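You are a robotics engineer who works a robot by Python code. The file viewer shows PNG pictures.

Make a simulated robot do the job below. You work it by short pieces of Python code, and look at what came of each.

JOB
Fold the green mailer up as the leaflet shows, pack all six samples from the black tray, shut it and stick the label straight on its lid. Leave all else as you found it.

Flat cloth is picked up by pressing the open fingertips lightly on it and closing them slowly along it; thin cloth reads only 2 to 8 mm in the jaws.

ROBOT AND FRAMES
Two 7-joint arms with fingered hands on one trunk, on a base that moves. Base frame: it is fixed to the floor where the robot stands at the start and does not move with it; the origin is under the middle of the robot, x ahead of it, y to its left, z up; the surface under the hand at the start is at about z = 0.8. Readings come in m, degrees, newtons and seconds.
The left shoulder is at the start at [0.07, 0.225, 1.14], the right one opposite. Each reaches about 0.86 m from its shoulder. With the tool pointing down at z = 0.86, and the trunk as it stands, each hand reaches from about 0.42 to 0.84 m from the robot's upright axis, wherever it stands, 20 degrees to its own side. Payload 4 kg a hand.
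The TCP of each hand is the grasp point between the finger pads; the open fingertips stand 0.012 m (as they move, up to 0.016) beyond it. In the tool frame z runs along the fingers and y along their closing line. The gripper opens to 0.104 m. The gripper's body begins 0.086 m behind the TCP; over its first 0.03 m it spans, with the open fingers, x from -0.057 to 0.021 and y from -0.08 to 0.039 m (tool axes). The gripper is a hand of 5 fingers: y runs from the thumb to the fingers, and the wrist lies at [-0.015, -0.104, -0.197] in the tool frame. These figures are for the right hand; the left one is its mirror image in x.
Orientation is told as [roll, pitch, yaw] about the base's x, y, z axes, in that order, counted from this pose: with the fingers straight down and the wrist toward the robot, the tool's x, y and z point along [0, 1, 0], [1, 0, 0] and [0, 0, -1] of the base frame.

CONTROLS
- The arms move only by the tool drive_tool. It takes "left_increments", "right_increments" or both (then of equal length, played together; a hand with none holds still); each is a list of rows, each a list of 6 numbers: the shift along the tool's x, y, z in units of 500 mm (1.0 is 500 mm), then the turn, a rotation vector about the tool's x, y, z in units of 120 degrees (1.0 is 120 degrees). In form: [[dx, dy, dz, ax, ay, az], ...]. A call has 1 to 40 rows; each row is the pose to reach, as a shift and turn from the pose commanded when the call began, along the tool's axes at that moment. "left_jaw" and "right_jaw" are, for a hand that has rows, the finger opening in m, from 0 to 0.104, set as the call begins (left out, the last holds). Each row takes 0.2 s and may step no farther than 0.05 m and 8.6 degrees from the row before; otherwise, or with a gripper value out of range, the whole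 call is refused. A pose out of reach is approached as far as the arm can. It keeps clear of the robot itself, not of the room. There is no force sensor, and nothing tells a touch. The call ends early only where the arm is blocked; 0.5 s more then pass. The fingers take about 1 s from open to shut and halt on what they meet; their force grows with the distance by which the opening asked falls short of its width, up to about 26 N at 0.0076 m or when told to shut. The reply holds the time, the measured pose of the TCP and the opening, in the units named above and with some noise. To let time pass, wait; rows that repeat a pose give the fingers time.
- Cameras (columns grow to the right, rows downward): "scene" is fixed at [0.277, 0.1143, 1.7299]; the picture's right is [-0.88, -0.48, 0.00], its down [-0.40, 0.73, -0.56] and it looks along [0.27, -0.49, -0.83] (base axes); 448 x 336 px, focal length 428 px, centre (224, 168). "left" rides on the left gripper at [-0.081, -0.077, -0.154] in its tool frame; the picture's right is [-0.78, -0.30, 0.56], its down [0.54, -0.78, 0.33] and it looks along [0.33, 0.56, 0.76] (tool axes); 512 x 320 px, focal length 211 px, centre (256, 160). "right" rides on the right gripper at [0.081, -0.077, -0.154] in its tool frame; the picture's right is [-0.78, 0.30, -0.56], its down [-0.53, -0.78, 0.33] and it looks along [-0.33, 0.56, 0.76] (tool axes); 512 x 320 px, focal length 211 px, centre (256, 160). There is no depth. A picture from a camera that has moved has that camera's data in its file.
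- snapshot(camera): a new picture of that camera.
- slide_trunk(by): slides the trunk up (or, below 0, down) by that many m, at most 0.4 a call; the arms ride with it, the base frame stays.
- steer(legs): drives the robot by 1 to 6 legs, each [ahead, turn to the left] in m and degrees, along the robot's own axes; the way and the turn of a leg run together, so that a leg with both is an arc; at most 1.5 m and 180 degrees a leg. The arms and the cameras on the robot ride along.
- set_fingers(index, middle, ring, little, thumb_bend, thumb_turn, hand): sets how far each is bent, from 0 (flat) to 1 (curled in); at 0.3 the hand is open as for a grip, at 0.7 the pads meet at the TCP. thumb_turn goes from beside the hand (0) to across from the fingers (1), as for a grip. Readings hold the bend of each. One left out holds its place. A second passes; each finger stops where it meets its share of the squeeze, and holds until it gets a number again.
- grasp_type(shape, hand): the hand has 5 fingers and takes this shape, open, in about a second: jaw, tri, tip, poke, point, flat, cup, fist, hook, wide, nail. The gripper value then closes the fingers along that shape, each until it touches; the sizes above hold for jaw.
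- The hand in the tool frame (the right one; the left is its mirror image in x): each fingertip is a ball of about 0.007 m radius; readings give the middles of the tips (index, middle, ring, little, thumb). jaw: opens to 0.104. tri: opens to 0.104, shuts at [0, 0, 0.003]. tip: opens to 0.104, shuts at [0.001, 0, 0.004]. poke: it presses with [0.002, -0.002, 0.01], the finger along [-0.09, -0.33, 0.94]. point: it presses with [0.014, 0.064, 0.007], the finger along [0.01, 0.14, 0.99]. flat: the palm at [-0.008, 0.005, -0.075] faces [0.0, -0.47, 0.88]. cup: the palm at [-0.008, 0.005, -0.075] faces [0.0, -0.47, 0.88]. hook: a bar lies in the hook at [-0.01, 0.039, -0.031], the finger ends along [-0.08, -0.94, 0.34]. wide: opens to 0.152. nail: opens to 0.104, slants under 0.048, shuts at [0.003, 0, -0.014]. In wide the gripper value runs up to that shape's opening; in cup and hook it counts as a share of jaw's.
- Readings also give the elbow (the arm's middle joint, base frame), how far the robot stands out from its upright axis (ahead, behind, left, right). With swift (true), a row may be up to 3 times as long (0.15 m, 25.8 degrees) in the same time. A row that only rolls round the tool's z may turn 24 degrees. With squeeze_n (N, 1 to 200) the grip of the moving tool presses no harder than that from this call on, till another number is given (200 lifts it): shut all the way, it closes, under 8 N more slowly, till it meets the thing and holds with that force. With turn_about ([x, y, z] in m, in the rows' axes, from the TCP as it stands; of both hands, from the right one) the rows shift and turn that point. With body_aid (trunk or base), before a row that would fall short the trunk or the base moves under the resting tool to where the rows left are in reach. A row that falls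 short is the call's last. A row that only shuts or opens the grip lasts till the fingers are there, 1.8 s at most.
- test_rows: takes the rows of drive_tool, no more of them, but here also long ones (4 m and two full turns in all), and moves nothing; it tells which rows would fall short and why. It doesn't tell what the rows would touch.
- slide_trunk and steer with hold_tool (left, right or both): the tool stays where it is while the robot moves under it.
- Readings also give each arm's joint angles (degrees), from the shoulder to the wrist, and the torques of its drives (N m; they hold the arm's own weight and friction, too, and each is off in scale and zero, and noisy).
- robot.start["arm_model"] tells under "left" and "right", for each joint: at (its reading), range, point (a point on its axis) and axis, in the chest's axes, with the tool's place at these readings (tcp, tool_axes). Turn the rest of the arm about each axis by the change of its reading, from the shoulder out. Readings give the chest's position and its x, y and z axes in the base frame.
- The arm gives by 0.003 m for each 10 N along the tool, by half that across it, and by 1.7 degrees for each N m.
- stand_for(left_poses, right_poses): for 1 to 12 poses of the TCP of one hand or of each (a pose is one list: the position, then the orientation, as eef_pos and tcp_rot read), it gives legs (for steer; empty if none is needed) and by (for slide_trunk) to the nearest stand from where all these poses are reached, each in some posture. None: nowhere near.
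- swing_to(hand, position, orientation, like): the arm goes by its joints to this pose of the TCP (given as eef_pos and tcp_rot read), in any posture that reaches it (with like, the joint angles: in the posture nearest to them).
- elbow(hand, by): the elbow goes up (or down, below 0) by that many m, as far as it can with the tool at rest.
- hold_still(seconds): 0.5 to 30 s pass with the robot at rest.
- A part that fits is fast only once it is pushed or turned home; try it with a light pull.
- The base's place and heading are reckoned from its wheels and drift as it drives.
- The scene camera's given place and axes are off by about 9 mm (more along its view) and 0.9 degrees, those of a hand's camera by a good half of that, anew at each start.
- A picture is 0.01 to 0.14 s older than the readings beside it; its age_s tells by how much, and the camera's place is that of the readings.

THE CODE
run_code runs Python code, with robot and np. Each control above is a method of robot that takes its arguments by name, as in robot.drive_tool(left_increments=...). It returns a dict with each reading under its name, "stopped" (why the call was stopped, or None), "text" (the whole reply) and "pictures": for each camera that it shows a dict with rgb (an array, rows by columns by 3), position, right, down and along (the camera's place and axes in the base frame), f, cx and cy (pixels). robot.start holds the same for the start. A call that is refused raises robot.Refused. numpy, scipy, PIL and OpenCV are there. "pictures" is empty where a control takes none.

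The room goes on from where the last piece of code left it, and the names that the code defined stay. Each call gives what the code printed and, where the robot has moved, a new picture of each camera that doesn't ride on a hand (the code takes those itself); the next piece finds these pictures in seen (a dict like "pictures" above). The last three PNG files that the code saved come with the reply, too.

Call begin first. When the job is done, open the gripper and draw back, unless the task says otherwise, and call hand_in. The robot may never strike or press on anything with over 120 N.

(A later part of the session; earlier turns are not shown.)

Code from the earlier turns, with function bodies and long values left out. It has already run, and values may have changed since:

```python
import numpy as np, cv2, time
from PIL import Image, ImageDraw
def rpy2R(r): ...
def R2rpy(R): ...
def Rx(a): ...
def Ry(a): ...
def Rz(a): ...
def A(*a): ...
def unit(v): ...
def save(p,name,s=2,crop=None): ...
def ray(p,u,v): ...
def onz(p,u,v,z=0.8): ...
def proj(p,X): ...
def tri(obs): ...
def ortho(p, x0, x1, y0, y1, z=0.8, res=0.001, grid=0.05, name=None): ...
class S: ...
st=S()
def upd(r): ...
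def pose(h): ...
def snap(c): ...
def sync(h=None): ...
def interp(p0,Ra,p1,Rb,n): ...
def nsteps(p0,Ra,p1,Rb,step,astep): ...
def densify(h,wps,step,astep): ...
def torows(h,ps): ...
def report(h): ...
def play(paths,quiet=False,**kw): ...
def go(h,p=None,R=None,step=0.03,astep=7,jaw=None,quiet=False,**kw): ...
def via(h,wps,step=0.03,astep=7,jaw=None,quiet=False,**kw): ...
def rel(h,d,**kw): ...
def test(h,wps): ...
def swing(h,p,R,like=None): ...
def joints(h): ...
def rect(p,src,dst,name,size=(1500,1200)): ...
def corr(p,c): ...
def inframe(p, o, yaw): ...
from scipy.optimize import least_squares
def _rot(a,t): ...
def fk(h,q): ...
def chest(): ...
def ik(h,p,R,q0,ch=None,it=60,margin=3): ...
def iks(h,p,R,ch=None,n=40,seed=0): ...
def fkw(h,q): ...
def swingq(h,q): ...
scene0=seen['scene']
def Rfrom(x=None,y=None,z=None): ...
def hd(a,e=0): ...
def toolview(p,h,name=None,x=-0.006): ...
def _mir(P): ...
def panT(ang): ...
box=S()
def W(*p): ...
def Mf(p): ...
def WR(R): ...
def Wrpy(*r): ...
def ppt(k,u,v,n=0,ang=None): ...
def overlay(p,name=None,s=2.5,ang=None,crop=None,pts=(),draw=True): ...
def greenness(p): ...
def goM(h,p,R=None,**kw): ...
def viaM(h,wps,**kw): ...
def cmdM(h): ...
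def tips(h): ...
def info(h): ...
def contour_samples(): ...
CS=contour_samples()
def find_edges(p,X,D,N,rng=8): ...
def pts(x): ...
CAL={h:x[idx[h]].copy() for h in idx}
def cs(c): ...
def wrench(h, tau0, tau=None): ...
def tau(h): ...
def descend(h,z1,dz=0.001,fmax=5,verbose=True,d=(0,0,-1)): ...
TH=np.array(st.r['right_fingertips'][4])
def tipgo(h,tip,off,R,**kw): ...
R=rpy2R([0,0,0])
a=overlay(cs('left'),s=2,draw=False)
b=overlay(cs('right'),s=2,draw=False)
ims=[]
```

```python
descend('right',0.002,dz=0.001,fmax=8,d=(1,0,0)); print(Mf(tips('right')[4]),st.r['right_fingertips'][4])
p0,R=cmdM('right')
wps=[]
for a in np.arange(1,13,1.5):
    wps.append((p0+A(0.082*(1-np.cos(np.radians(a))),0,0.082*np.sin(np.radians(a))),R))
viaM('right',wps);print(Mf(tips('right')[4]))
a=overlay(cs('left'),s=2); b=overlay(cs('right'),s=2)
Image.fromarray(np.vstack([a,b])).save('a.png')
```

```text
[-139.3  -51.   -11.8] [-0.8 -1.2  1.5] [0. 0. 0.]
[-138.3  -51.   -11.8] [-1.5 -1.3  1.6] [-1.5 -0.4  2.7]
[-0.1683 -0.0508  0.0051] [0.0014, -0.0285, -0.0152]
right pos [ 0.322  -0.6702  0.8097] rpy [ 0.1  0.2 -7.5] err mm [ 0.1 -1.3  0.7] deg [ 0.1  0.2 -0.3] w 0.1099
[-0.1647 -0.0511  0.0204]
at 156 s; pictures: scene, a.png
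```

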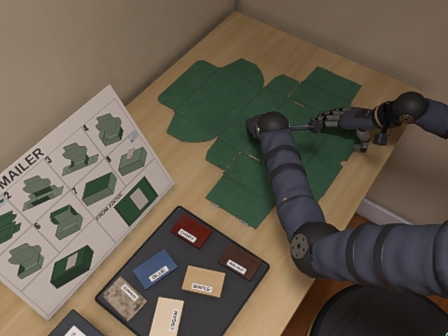

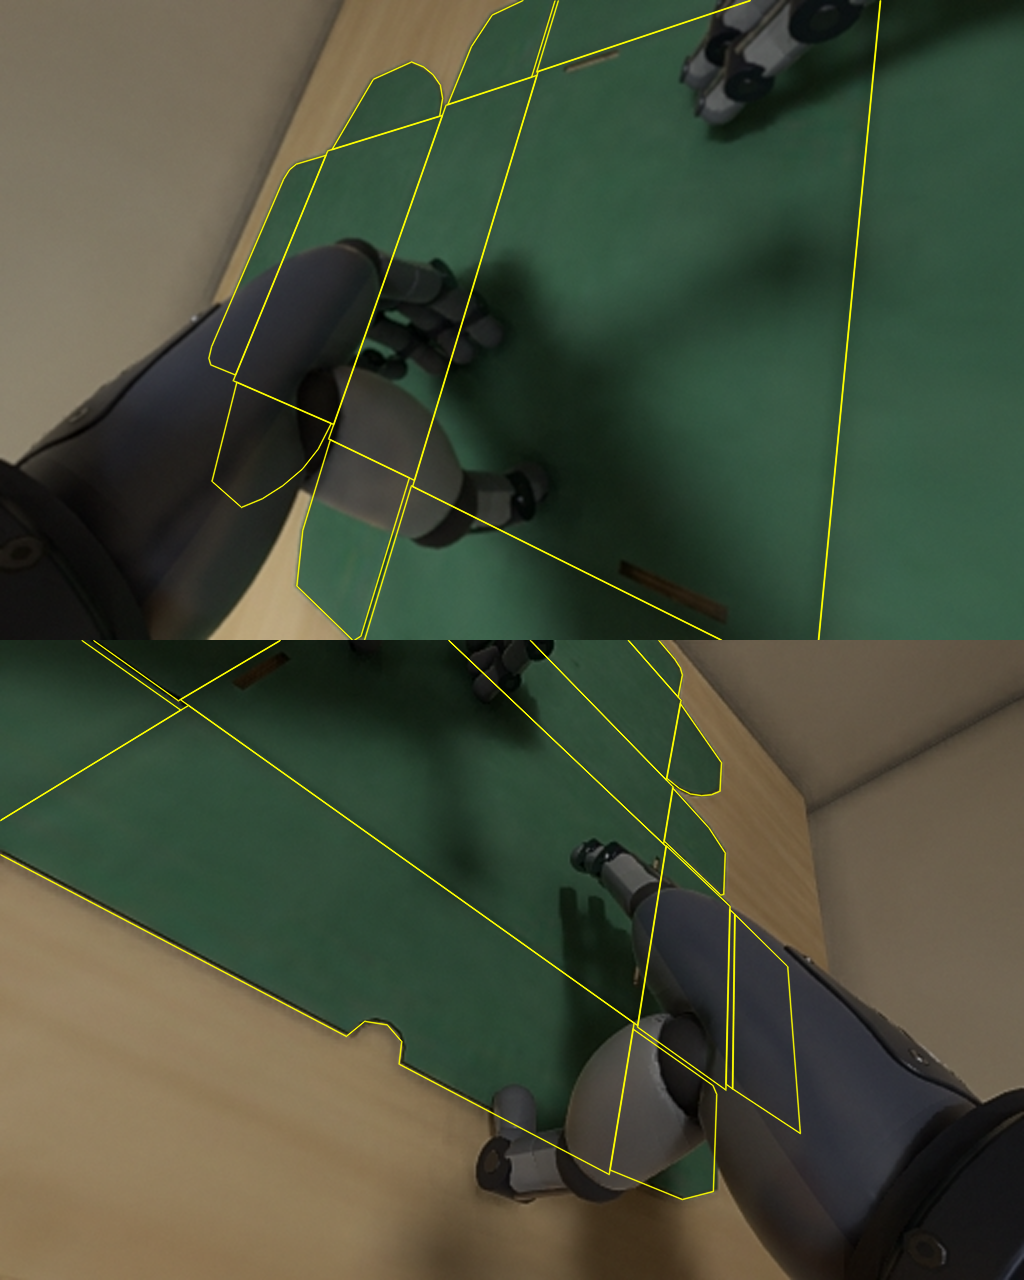

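```python
def scoop_try(pitch,press=0.001,over=0.002,v=-0.05):
    TH=np.array(st.r['right_fingertips'][4]);R=rpy2R([0,pitch,0])
    tipgo('right',(-0.18,v,0.02),TH,R,quiet=True);tipgo('right',(-0.18,v,0.008),TH,R,quiet=True)
    descend('right',0.005,dz=0.001,fmax=3.5,verbose=False); zt=Mf(tips('right')[4])[2]; print('down',cmdM('right')[0]+R@TH,zt)
    descend('right',0.010+over,dz=0.002,fmax=8,d=(1,0,0)); print(Mf(tips('right')[4]))
    p0,R=cmdM('right');ims=[overlay(cs('right'),s=3.5,crop=(140,150,280,290))]
    for a in (3,6,10):
        goM('right',p0+A(0.082*(1-np.cos(np.radians(a))),0,0.082*np.sin(np.radians(a))),R,step=0.002,quiet=True);print(a,Mf(tips('right')[4]))
        ims.append(overlay(cs('right'),s=3.5,crop=(140,150,280,290)))
    return np.hstack(ims)
Image.fromarray(scoop_try(-9)).save('a.png')
```

```text
down [-0.18  -0.05   0.003] 0.004112958264488653
[-147.6  -51.1   -7.4] [ 0.4 -1.4  1. ] [0. 0. 0.]
[-145.6  -51.1   -7.4] [-0.2 -1.1  0.4] [-1.7  0.2  1. ]
[-143.6  -51.1   -7.4] [ 0.2 -1.4  1.2] [-0.7  0.2  1. ]
[-141.6  -51.1   -7.4] [-0.9 -1.1 -0.6] [-2.1  0.2  1.7]
[-139.6  -51.1   -7.4] [-0.5 -0.5  2. ] [-2.1  0.5  1.6]
[-137.6  -51.1   -7.4] [-0.9 -0.8  1.1] [-3.1  0.5  1.7]
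[-0.1694 -0.0512  0.0036]
3 [-0.1693 -0.0515  0.0069]
6 [-0.169  -0.0507  0.0114]
10 [-0.1652 -0.052   0.0179]
at 166 s; pictures: scene, a.png
```

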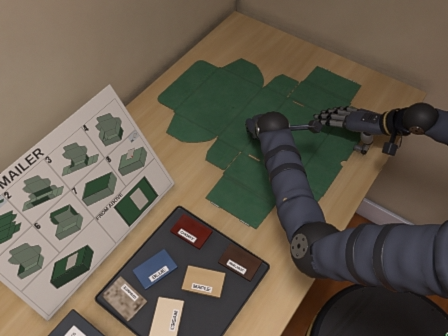

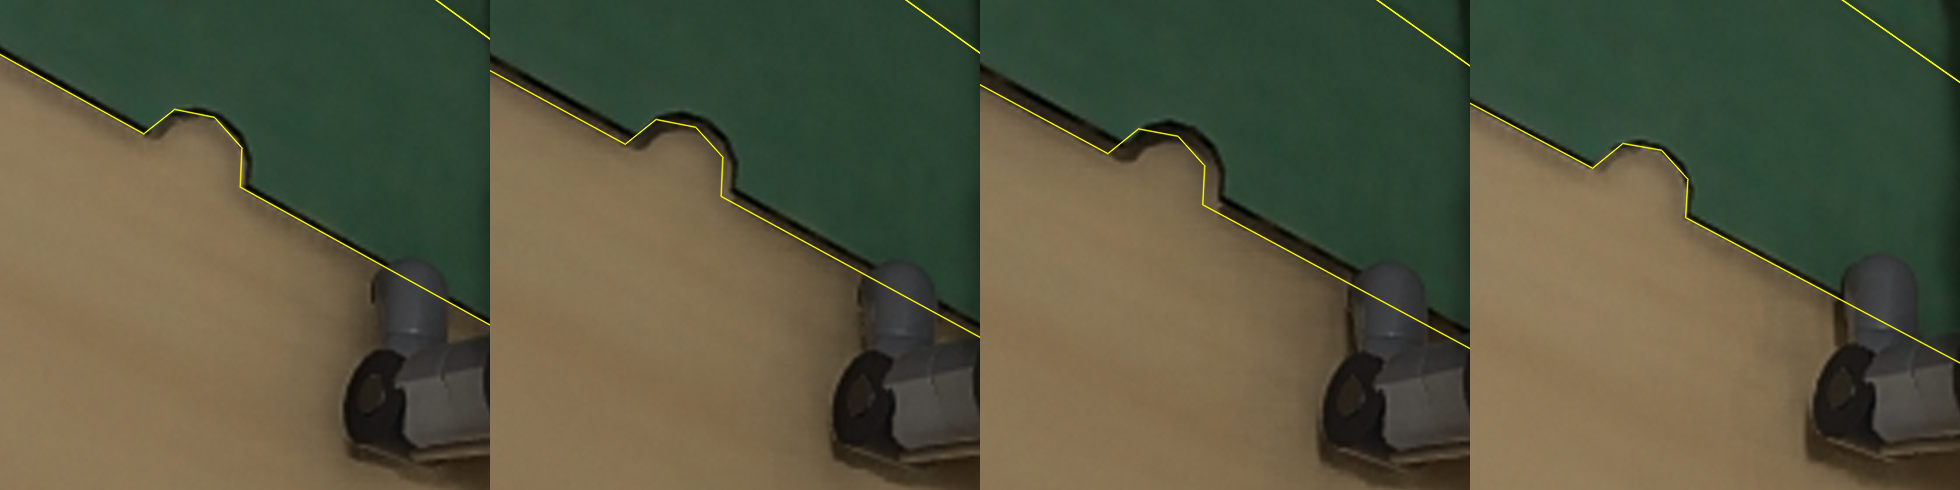

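```python
def scoop_try2(pitch,over,steps,v=-0.05):
    TH=np.array(st.r['right_fingertips'][4]);R=rpy2R([0,pitch,0]);NT=TH+A(0,0.006,0.007)
    tipgo('right',(-0.18,v,0.02),TH,R,quiet=True);tipgo('right',(-0.18,v,0.008),TH,R,quiet=True)
    tipgo('right',(-0.18,v,0.003),TH,R,quiet=True,step=0.003);t0=tau('right')
    tipgo('right',(-0.170+over,v,0.003),TH,R,quiet=True,step=0.003); print(Mf(tips('right')[4]),wrench('right',t0))
    p0,R=cmdM('right');n0=p0+R@NT;ims=[overlay(cs('right'),s=3,crop=(140,150,280,290))];print(n0)
    for a,pt in steps:
        tipgo('right',n0+A(0.082*(1-np.cos(np.radians(a))),0,0.082*np.sin(np.radians(a))),NT,rpy2R([0,pt,0]),step=0.002,astep=2,quiet=True);print(a,Mf(tips('right')[4]),st.r['right_fingertips'][4],wrench('right',t0))
        ims.append(overlay(cs('right'),s=3,crop=(140,150,280,290),ang={'front':a}))
    return np.hstack(ims)
print(st.r['right_fingertips'][4])
Image.fromarray(scoop_try2(-9,0.0045,[(4,-12),(8,-18),(14,-26),(22,-30)])).save('a.png')
```

```text
[0.0008, -0.0273, -0.0155]
[-0.1697 -0.0506  0.0044] [-1.839  -0.3379  0.8588]
[-0.1585 -0.05   -0.003 ]
4 [-0.1676 -0.05    0.0056] [0.0013, -0.0297, -0.0133] [ 1.0921  0.6738 -6.7373]
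8 [-0.1656 -0.0504  0.0122] [0.0007, -0.0282, -0.0152] [ 4.3889  0.7541 -5.8321]
14 [-0.1641 -0.0513  0.0208] [0.0007, -0.0282, -0.0152] [ 5.0367  0.3719 -5.9574]
22 [-0.1626 -0.0514  0.0297] [0.0007, -0.0282, -0.0152] [ 7.8355  0.2839 -7.4314]
at 175 s; pictures: scene
```

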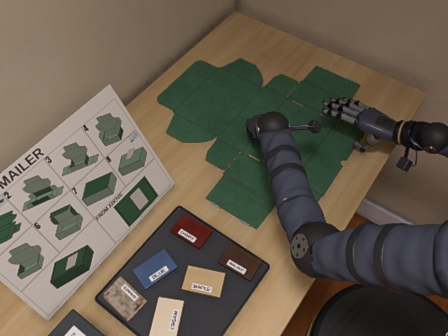

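View /workdir/runs/start0/a.png

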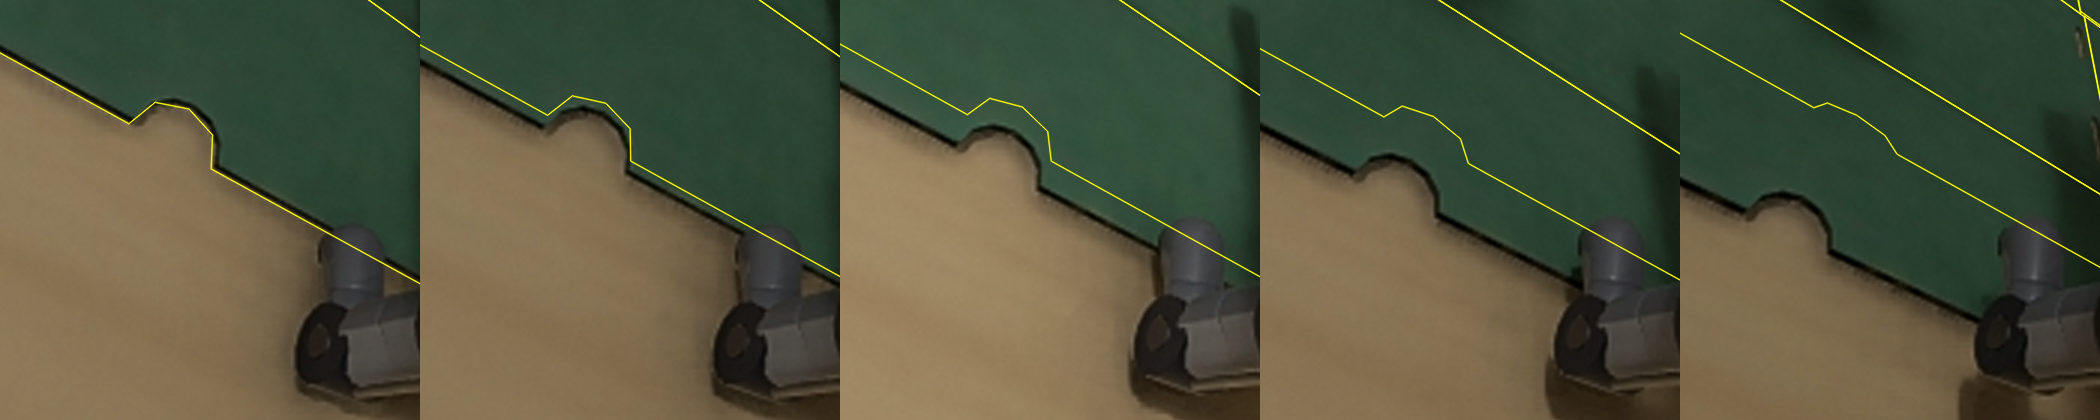

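```python
goM('right',(-0.2,-0.08,0.12),rpy2R([0,0,10]))
pr=cs('right'); sc=corr(scene0,CAL['scene'])
a=ortho(inframe(pr,box.o,box.yaw),-0.32,0.05,-0.4,0.25,-0.003,0.0008,grid=0.04)
b=ortho(inframe(sc,box.o,box.yaw),-0.32,0.5,-0.45,0.95,-0.003,0.001,grid=0.05)
Image.fromarray(a).save('a.png');Image.fromarray(b).save('b.png')
```

```text
right pos [ 0.2568 -0.6909  0.9236] rpy [-0.1 -0.1  2.9] err mm [ 1.4 -1.2 -0.8] deg [-0.1 -0.1  0.1] w 0.1098
at 177 s; pictures: scene, a.png, b.png
```

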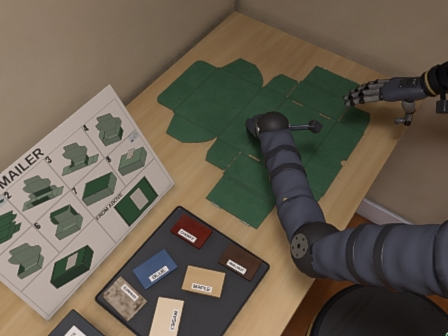

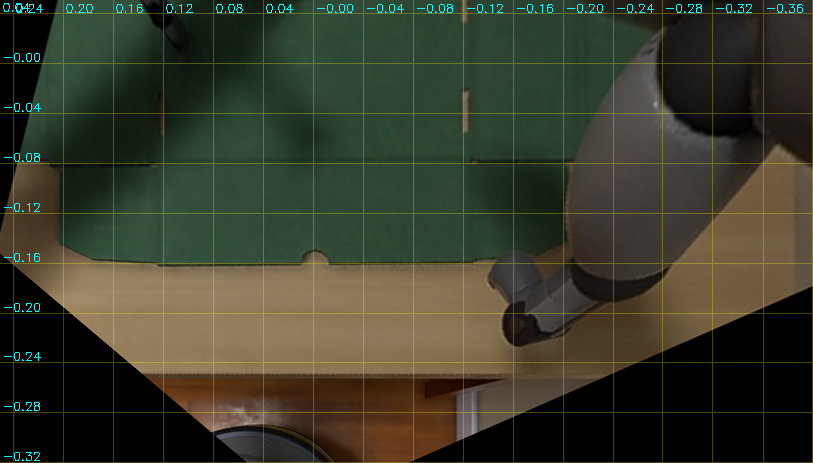

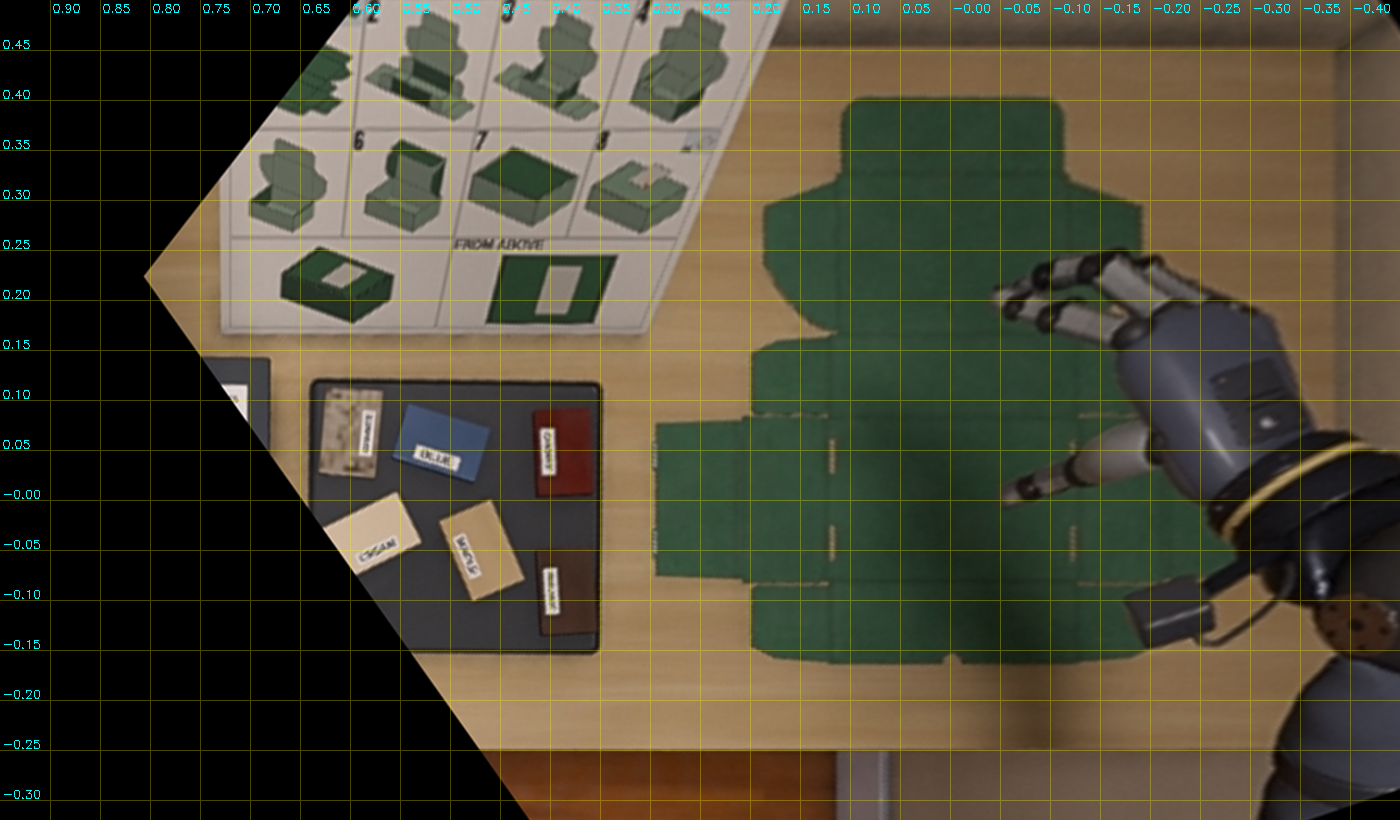

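```python
lib9=r'''
TO=A(0.4639,-0.6355,0.8044);TY=-7.22
def Tf(p): return (np.array(p)-TO)@Rz(TY)
def TW(*p):
    p=np.array(p[0] if len(p)==1 else p,float);return TO+p@Rz(TY).T
def fitbox(pics,panels=None,angs=(),pose_free=True,rngs=(12,6,3),verbose=True):
    S_=[c for c in CS if panels is None or c[0] in panels]
    def geo(x):
        ang=dict(box.ang);ang.update(dict(zip(angs,x[3:])));T=panT(ang);Rm=Rz(x[2]);o=A(x[0],x[1],box.o[2])
        X=np.array([T[k][0]@A(*(p*0.997+n*0.0006),0)+T[k][1] for k,p,d,n in S_])@Rm.T+o
        D=np.array([T[k][0]@A(*d,0) for k,p,d,n in S_])@Rm.T;N=np.array([T[k][0]@A(*n,0) for k,p,d,n in S_])@Rm.T
        return X,D,N
    x=np.r_[box.o[:2],box.yaw,[box.ang.get(k,0) for k in angs]];xi=x.copy()
    for rg in rngs:
        X,D,N=geo(x);E=[find_edges(p,X,D,N,rg) for p in pics]
        E=[(p,np.array([e[0] for e in L]),np.array([e[1] for e in L]),np.array([e[2] for e in L])) for p,L in zip(pics,E) if L]
        def res(x):
            X=geo(x)[0];w=1 if pose_free else 300
            return np.r_[np.concatenate([((proj(p,X[I])-U)*Nn).sum(1) for p,I,U,Nn in E]),(x[:2]-xi[:2])/0.02*w,(x[2]-xi[2])/5*w,(x[3:]-xi[3:])/20]
        s=least_squares(res,x,loss='cauchy',x_scale=np.r_[0.001,0.001,0.3,np.ones(len(angs))]);x=s.x
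    box.o=A(x[0],x[1],box.o[2]);box.yaw=x[2];box.ang.update({k:round(float(a),1) for k,a in zip(angs,x[3:])})
    if verbose: print('box T',Tf(box.o),'yaw',round(box.yaw-TY,2),box.ang,[len(e[1]) for e in E],'med',np.round(np.median(np.abs(s.fun)),2))
def both(name='a.png',s=1.9,draw=True,pts=()):
    st.pl,st.pr=cs('left'),cs('right')
    Image.fromarray(np.hstack([overlay(st.pl,s=s,draw=draw,pts=pts),overlay(st.pr,s=s,draw=draw,pts=pts)])).save(name)
def again(name='a.png',s=1.9,draw=True,pts=()):
    Image.fromarray(np.hstack([overlay(st.pl,s=s,draw=draw,pts=pts),overlay(st.pr,s=s,draw=draw,pts=pts)])).save(name)
def sceneview(name='s.png',s=4,crop=(140,20,420,260),draw=True,pts=()):
    st.ps=cs('scene');overlay(st.ps,name,s=s,crop=crop,draw=draw,pts=pts)
'''
open('lib9.py','w').write(lib9); exec(lib9)
d=Rz(TY)@A(-0.125,0,0)
rel('left',d,step=0.01); box.o=box.o+d
goM('right',(-0.14,-0.12,0.14),rpy2R([0,0,10]),quiet=True)
both(); fitbox([st.pl,st.pr,cs('scene')]); again(); info('left');info('right')
```

```text
left pos [ 0.3845 -0.5463  0.815 ] rpy [  0.   -0.1 -57.4] err mm [-0.2 -1.5  4.6] deg [-0.1 -0.1 -0.2] w 0.0565
box T [-0.1415 -0.0121  0.    ] yaw -0.18 {} [16, 7, 25] med 0.5
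left q [ 21.  14. -50.  90.  19. -56.  11.] elbowM [-0.1684  0.4446  0.2094] tcpM [0.0505 0.0904 0.009 ]
right q [-23.  44.  -2. 140.  31. -67.  14.] elbowM [-0.5091 -0.2561  0.2812] tcpM [-0.1246 -0.1099  0.139 ]
at 181 s; pictures: scene, a.png
```

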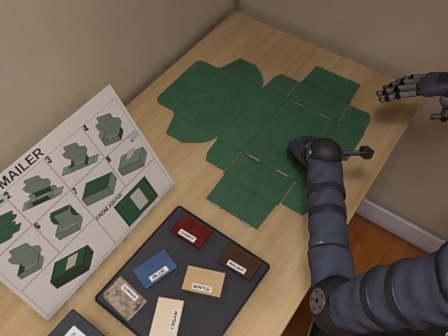

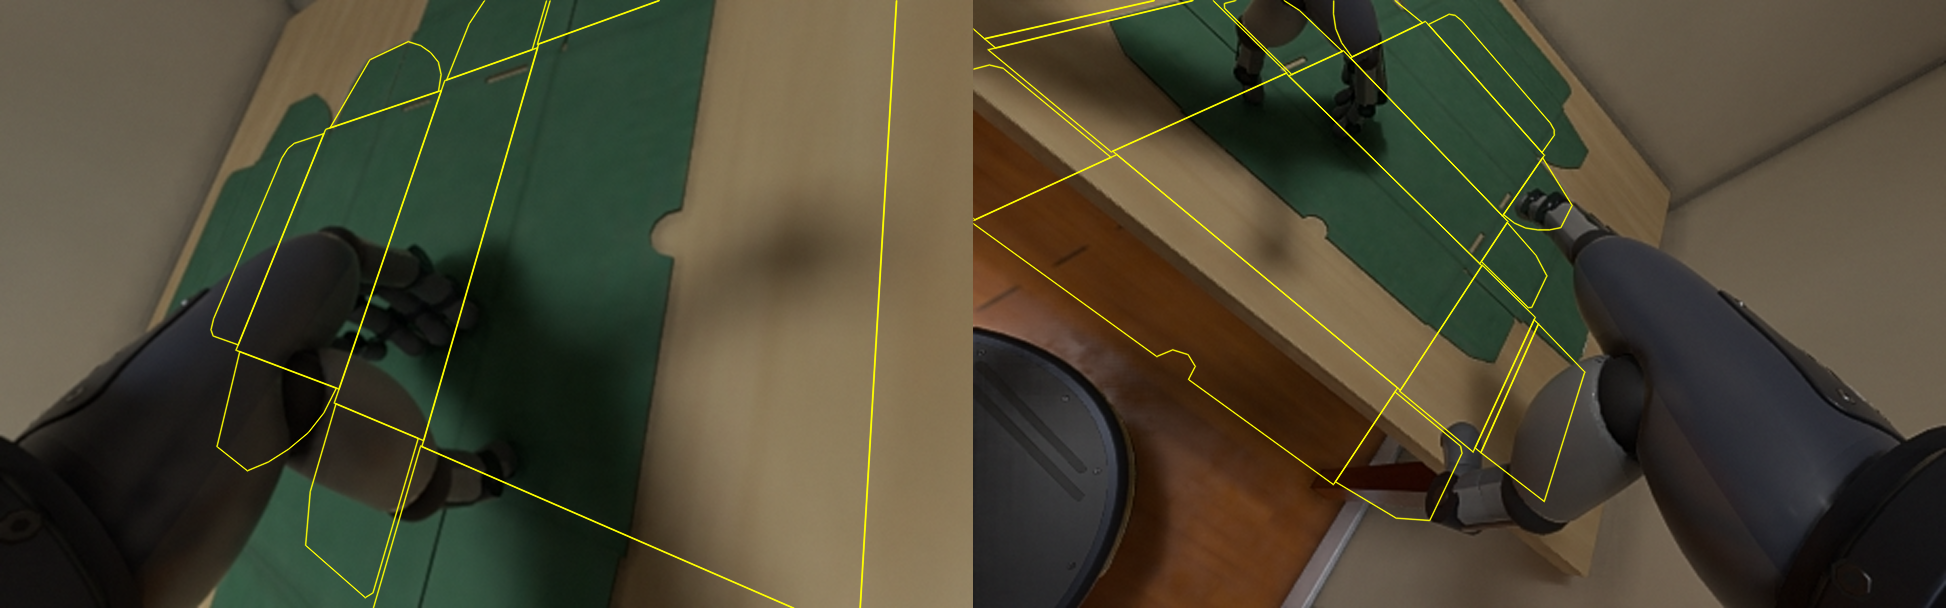

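```python
box.o=TO.copy();box.yaw=TY+0.5
fitbox([st.pl,st.pr,st.pr,cs('scene')])
rel('left',(0,0,0.05),quiet=True)
upd(robot.grasp_type(shape='flat',hand='left'));upd(robot.hold_still(seconds=1.5));print(st.r['left_fingertips'])
MT=np.array(st.r['left_fingertips'][1]);R=rpy2R([0,10,-25])
tipgo('left',(0.05,0.0,0.05),MT,R);tipgo('left',(0.05,0.0,0.009),MT,R,quiet=True)
descend('left',0.010,dz=0.002,fmax=6);print(Mf(tips('left')))
d=Rz(TY)@A(-0.02,0,0)
rel('left',d,step=0.01)
both(); 
```

```text
box T [ 0.0008 -0.0004  0.    ] yaw 0.67 {} [99, 124, 124, 219] med 0.21
[[-0.012, 0.0961, -0.024], [0.0096, 0.106, -0.02], [0.0324, 0.0973, -0.024], [0.0552, 0.075, -0.0362], [-0.0416, 0.0574, -0.0467]]
left pos [ 0.4167 -0.5947  0.8529] rpy [ -0.3  10.  -31.9] err mm [-0.7 -1.2 -0.2] deg [-0.3  0.2 -0.3] w 0.0
[-51.8  36.9   5.7] [ 1.1 -1.7 -0.8] [0. 0. 0.]
[-51.8  36.9   3.7] [-0.9 -0.3  0.4] [ 0.7  0.  -0.3]
[-51.8  36.9   1.7] [-0.6 -1.4  0.3] [ 0.3 -0.2  1.7]
[-51.8  36.9  -0.3] [-0.4 -0.6  1.5] [ 1.2 -0.9  1.9]
[-51.8  36.9  -2.3] [-1.7 -0.6  2.1] [ 1.7 -0.   5.3]
[[ 0.0306 -0.0167  0.0085]
 [ 0.0497 -0.0004  0.0038]
 [ 0.05    0.0237  0.0083]
 [ 0.0421  0.0522  0.0238]
 [-0.0134 -0.0287  0.0369]]
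left pos [ 0.3971 -0.5929  0.8022] rpy [  0.1   9.1 -31.7] err mm [-0.5 -1.9  0.1] deg [-0.4 -0.8 -0.2] w 0.0
at 190 s; pictures: scene, a.png
```

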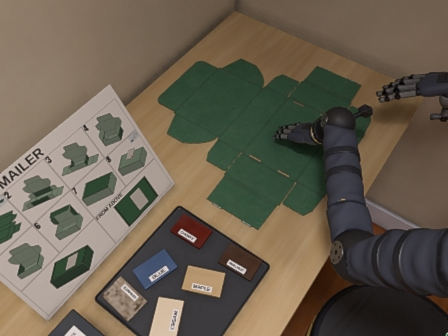

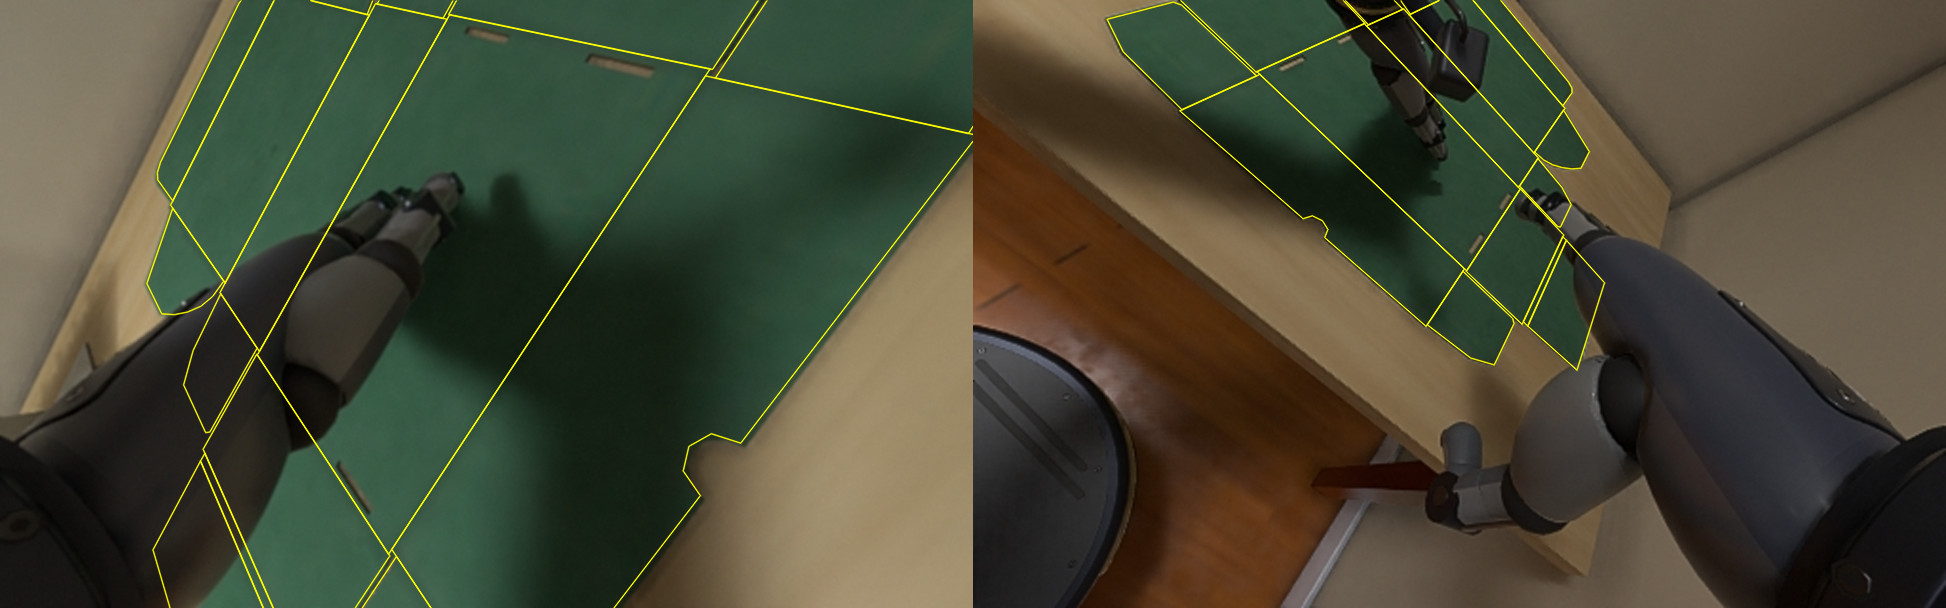

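```python
fitbox([st.pl,st.pr,cs('scene')])
print(st.r['left_fingertips'],Mf(tips('left')))
rel('left',d,step=0.005)
both(); fitbox([st.pl,st.pr,cs('scene')],rngs=(20,10,5,3)); again()
```

```text
box T [-0.0008 -0.0002  0.    ] yaw 0.81 {} [66, 120, 216] med 0.26
[[-0.012, 0.0961, -0.024], [0.0109, 0.1079, -0.0214], [0.0328, 0.0965, -0.0239], [0.0552, 0.075, -0.0362], [-0.0416, 0.0574, -0.0467]] [[ 0.0138 -0.018   0.0063]
 [ 0.0337 -0.0021  0.0019]
 [ 0.0333  0.0224  0.0062]
 [ 0.0254  0.0509  0.0218]
 [-0.0302 -0.03    0.0348]]
left pos [ 0.3774 -0.5903  0.8054] rpy [ -0.1   8.8 -31.7] err mm [-0.3 -1.8  3.3] deg [-0.7 -1.  -0.1] w 0.0
box T [-0.0111  0.0002  0.    ] yaw 0.73 {} [71, 122, 211] med 0.23
at 191 s; pictures: scene, a.png
```

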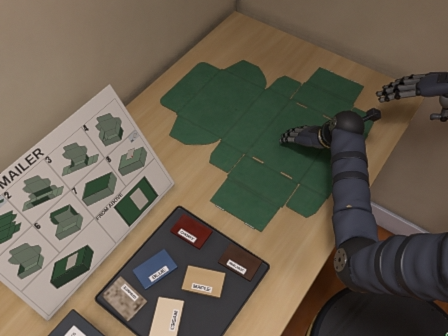

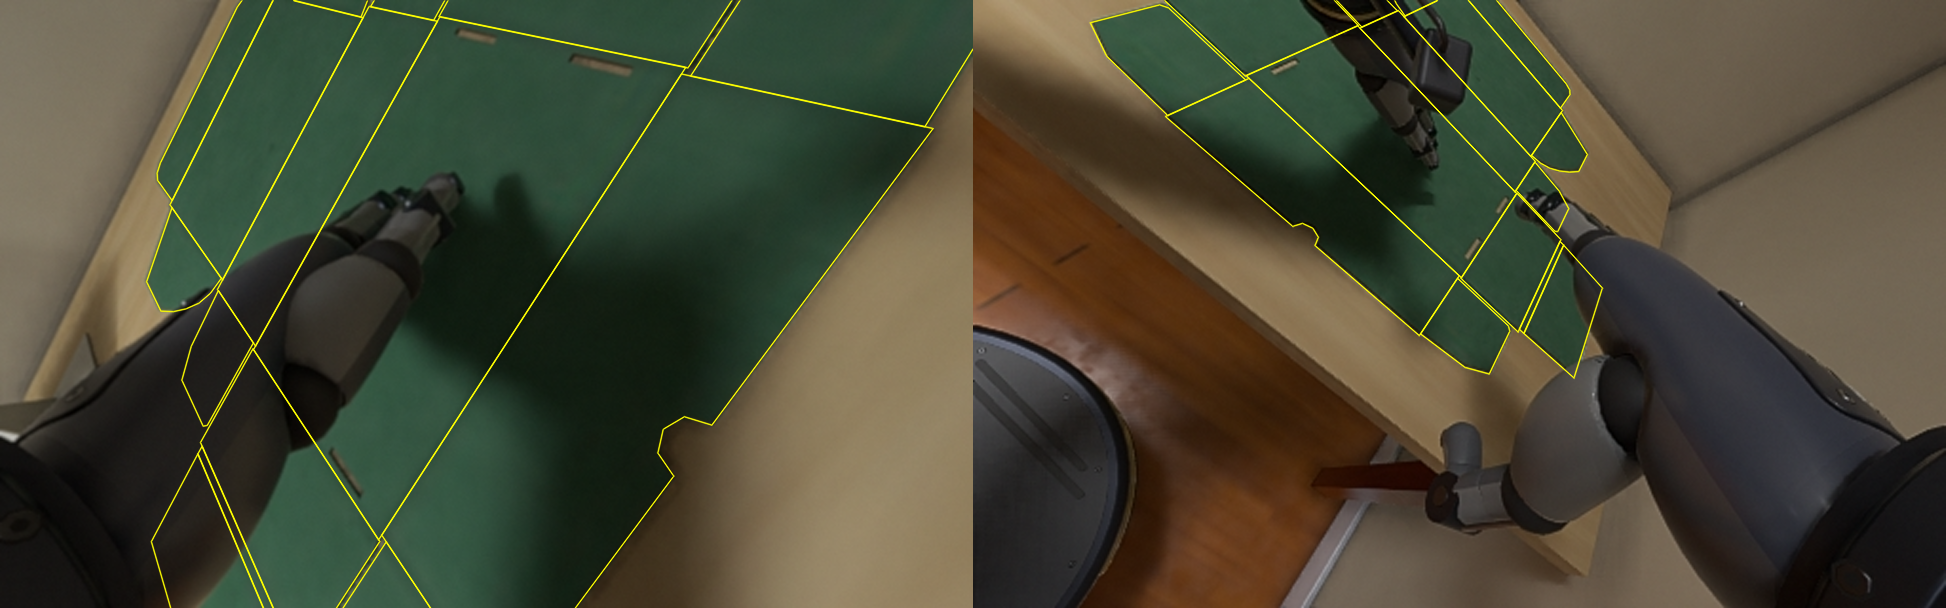

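```python
rel('left',(0,0,-0.002),quiet=True)
for k in range(4):
    rel('left',d,step=0.004,quiet=True); box.o=box.o+d*0.6
    pics=[cs('left'),cs('right'),cs('scene')]; fitbox(pics,rngs=(14,8,4,3)); print(Mf(tips('left'))[1])
both()
```

```text
box T [-0.0162  0.0004  0.    ] yaw 0.64 {} [76, 125, 212] med 0.22
[ 0.0104 -0.0024  0.0051]
box T [-0.0234  0.0004  0.    ] yaw 0.72 {} [75, 127, 215] med 0.33
[-0.0031 -0.0004  0.003 ]
box T [-0.0292  0.0004  0.    ] yaw 0.58 {} [82, 129, 219] med 0.26
[-0.0161 -0.0014  0.0026]
box T [-0.0373  0.0006  0.    ] yaw 0.5 {} [90, 133, 223] med 0.24
[-0.0306 -0.0016  0.0042]
at 198 s; pictures: scene, a.png
```

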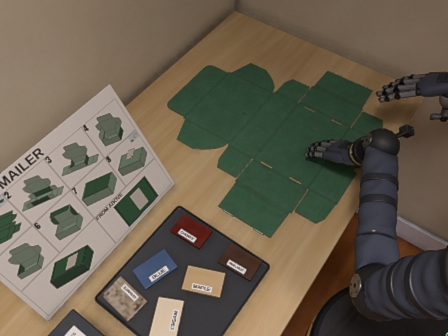

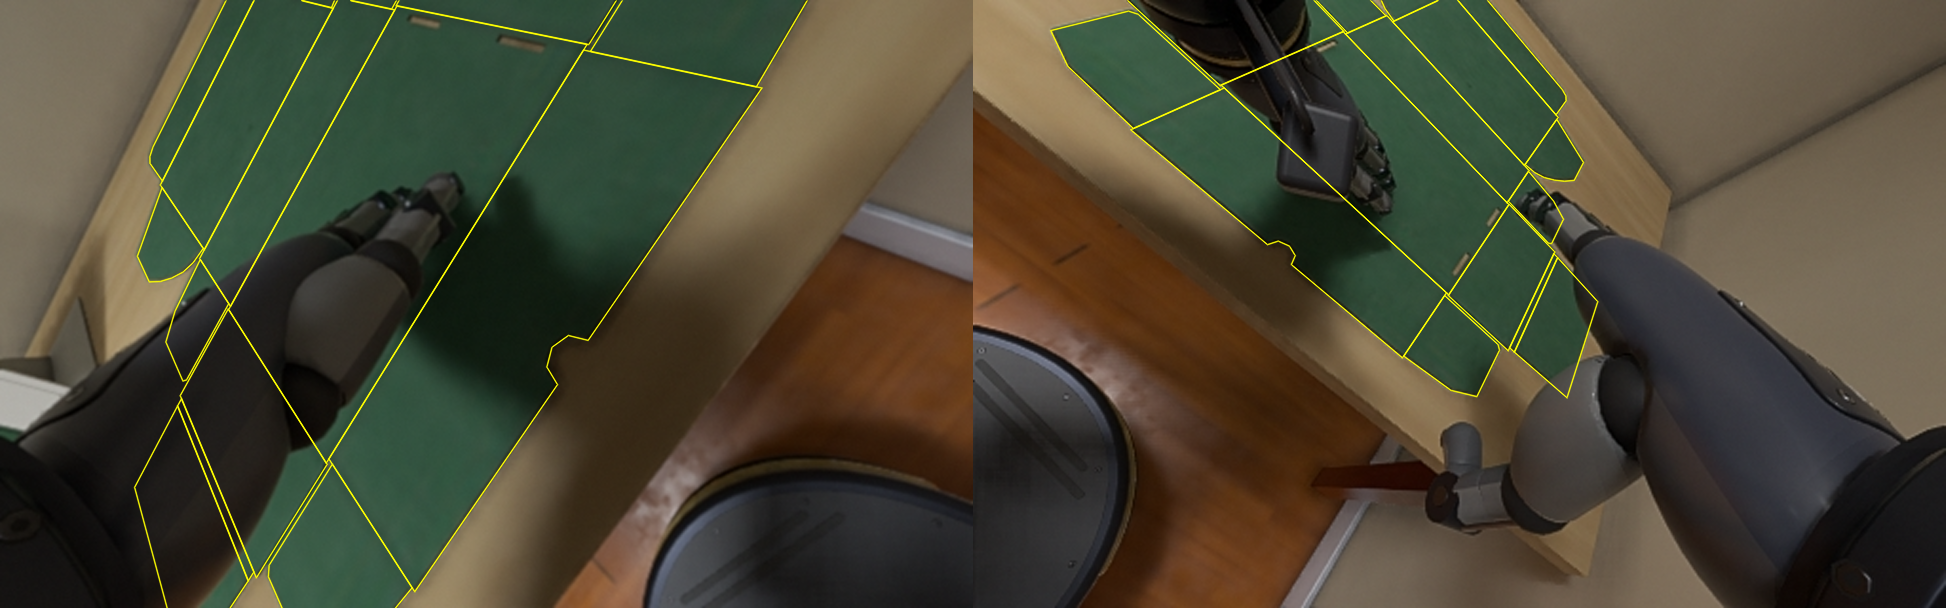

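```python
rel('left',(0,0,0.06),quiet=True)
for h in ('left','right'): upd(robot.grasp_type(shape='poke',hand=h))
upd(robot.hold_still(seconds=1.5))
OF={h:np.array(st.r[h+'_fingertips'][0]) for h in ('left','right')};print(OF)
RR={'left':rpy2R([0,-5,-10]),'right':rpy2R([0,-5,0])}
for h,sg in (('left',1),('right',-1)):
    tipgo(h,(0.095,0.24*sg,0.07),OF[h],RR[h]);info(h)
    tipgo(h,(0.095,0.24*sg,0.0045),OF[h],RR[h],step=0.015);print(Mf(tips(h)[0]))
print(Tf(st.r['right_elbow']))
both()
```

```text
{'left': array([-0.0034, -0.0076,  0.0004]), 'right': array([0.0019, 0.0003, 0.0028])}
left pos [ 0.5577 -0.4005  0.8747] rpy [  0.2  -4.7 -17. ] err mm [ 0.1  1.4 -0.8] deg [ 0.3  0.2 -0.3] w 0.0
left q [ 25.  24. -35.  90.   9. -63.  38.] elbowM [-0.2429  0.4852  0.2321] tcpM [0.1029 0.2434 0.0703]
left pos [ 0.5571 -0.4035  0.809 ] rpy [ -0.3  -5.  -17. ] err mm [-0.5 -1.6 -1. ] deg [-0.3  0.1 -0.3] w 0.0
[0.0946 0.2384 0.0036]
right pos [ 0.4922 -0.88    0.8775] rpy [-0.1 -4.8 -6.7] err mm [-0.3  1.5  0.3] deg [-0.1  0.2  0. ] w 0.0001
right q [ 36.  24. -21.  62.  36. -50.  -8.] elbowM [-0.334  -0.2119  0.2673] tcpM [ 0.094  -0.2404  0.0731]
right pos [ 0.4923 -0.8822  0.8118] rpy [-0.1 -4.8 -6.7] err mm [-0.2 -0.7  0.1] deg [-0.1  0.2  0. ] w 0.0001
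[ 0.0949 -0.2407  0.0046]
[-0.3577 -0.1946  0.2659]
at 212 s; pictures: scene, a.png
```

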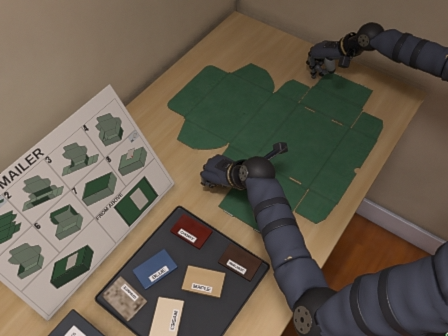

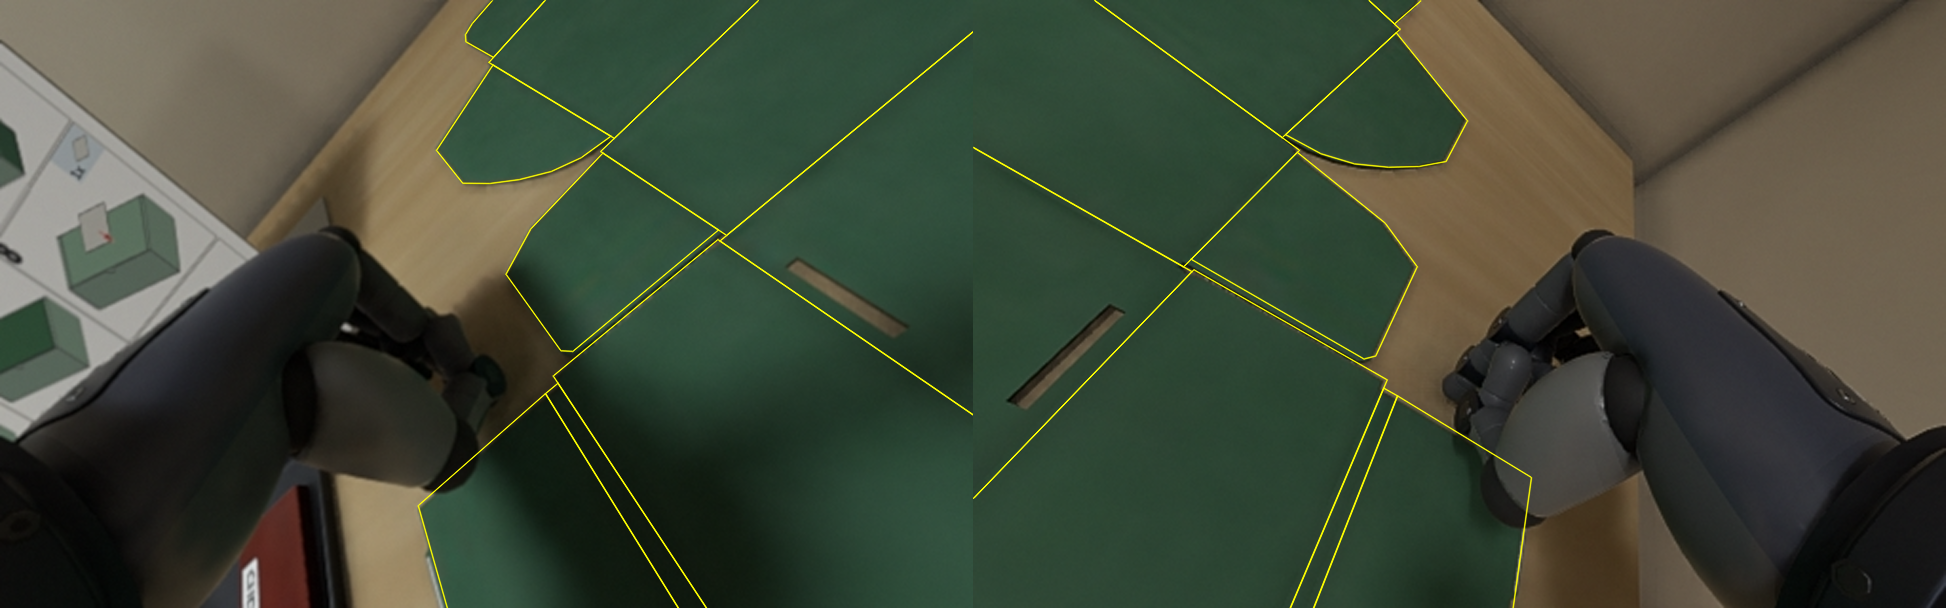

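```python
def rel2(dl,dr,step=0.01,**kw):
    n=int(np.ceil(max(np.linalg.norm(dl),np.linalg.norm(dr))/step))
    return play({h:interp(*st.cmd[h],st.cmd[h][0]+d,st.cmd[h][1],n) for h,d in (('left',np.array(dl)),('right',np.array(dr)))},**kw)
d=Rz(TY)@A(-0.102,0,0)
rel2(d,d,step=0.008); box.o=box.o+d*0.89
both(); fitbox([st.pl,st.pr,cs('scene')]); again(); print(Tf(st.r['right_elbow']))
```

```text
left pos [ 0.4579 -0.3901  0.8121] rpy [ -0.3  -5.5 -16.9] err mm [ 1.5 -1.   2.1] deg [-0.4 -0.4 -0.2] w 0.0
right pos [ 0.3914 -0.8685  0.8119] rpy [ 0.  -4.8 -6.9] err mm [0.1 0.2 0.2] deg [ 0.   0.2 -0.2] w 0.0001
box T [-0.1059  0.0044  0.    ] yaw -2.44 {} [57, 50, 205] med 0.18
[-0.4724 -0.2304  0.2348]
at 215 s; pictures: scene, a.png
```

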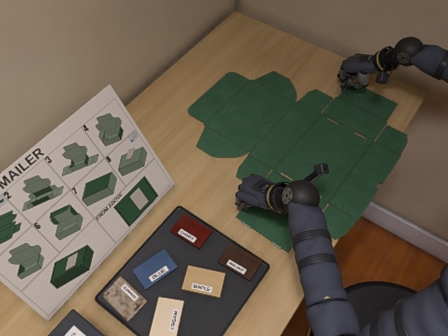

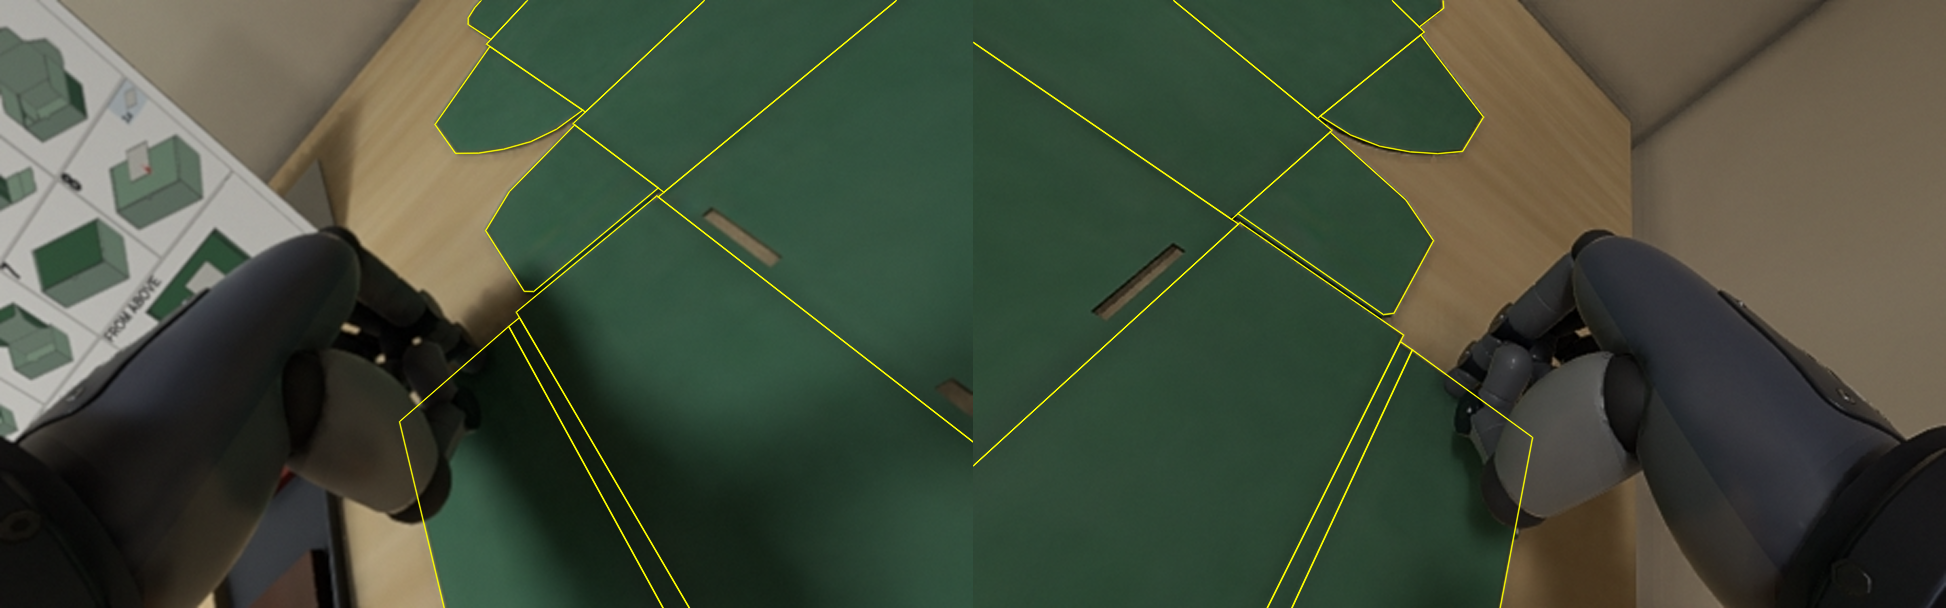

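```python
for h in ('left','right'): print(st.r[h+'_bend'],st.r[h+'_fingertips'],Mf(tips(h)))
rel('left',(0,0,0.03),quiet=True)
OF={h:np.array(st.r[h+'_fingertips'][0]) for h in ('left','right')};print(OF)
tipgo('left',(0.092,0.24,0.03),OF['left'],RR['left'],quiet=True);tipgo('left',(0.092,0.24,0.004),OF['left'],RR['left'],step=0.01)
print(Mf(tips('left')))
dl=Rz(TY)@A(-0.041,0,0);dr=Rz(TY)@A(-0.012,0,0)
rel2(dl,dr,step=0.005); box.o=box.o+Rz(TY)@A(-0.02,0,0);box.yaw=TY
both(); fitbox([st.pl,st.pr,cs('scene')]); again()
```

```text
[0.59, 0.93, 0.95, 0.96, 1.0, 1.0] [[0.0, 0.014, 0.0064], [0.0083, -0.0034, -0.0462], [0.0249, -0.0071, -0.0545], [0.0381, -0.0079, -0.0623], [-0.0062, -0.0032, -0.0404]] [[0.0733 0.2391 0.0027]
 [0.0522 0.2505 0.0533]
 [0.0499 0.2675 0.0611]
 [0.05   0.2809 0.0688]
 [0.0511 0.236  0.0476]]
[0.71, 0.93, 0.95, 0.96, 1.0, 1.0] [[0.0019, 0.0015, 0.0037], [-0.0089, -0.0042, -0.0466], [-0.0252, -0.0064, -0.0551], [-0.037, -0.0089, -0.0621], [0.0064, -0.0032, -0.0409]] [[ 0.0753 -0.2398  0.0039]
 [ 0.0659 -0.251   0.0536]
 [ 0.0638 -0.2675  0.0619]
 [ 0.0613 -0.2794  0.0686]
 [ 0.0667 -0.2357  0.048 ]]
{'left': array([-0.0032, -0.0004,  0.0031]), 'right': array([ 0.0034, -0.0008,  0.0011])}
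left pos [ 0.493  -0.3944  0.811 ] rpy [ -0.1  -5.1 -19.7] err mm [ 1.4 -0.7 -0.5] deg [-0.1 -0.1 -0.1] w 0.0
[[0.0948 0.2399 0.0039]
 [0.0883 0.2522 0.0523]
 [0.0868 0.2693 0.0602]
 [0.0877 0.2826 0.0679]
 [0.0864 0.2378 0.0466]]
left pos [ 0.4516 -0.3891  0.8107] rpy [ -0.2  -5.1 -19.6] err mm [ 0.7 -0.6 -0.8] deg [-0.2 -0.   0. ] w 0.0
right pos [ 0.3786 -0.8687  0.8116] rpy [-0.  -4.8 -6.7] err mm [-0.8 -1.5 -0.1] deg [0.  0.2 0. ] w 0.0001
box T [-0.131   0.0032  0.    ] yaw -1.13 {} [53, 48, 202] med 0.2
at 220 s; pictures: scene, a.png
```

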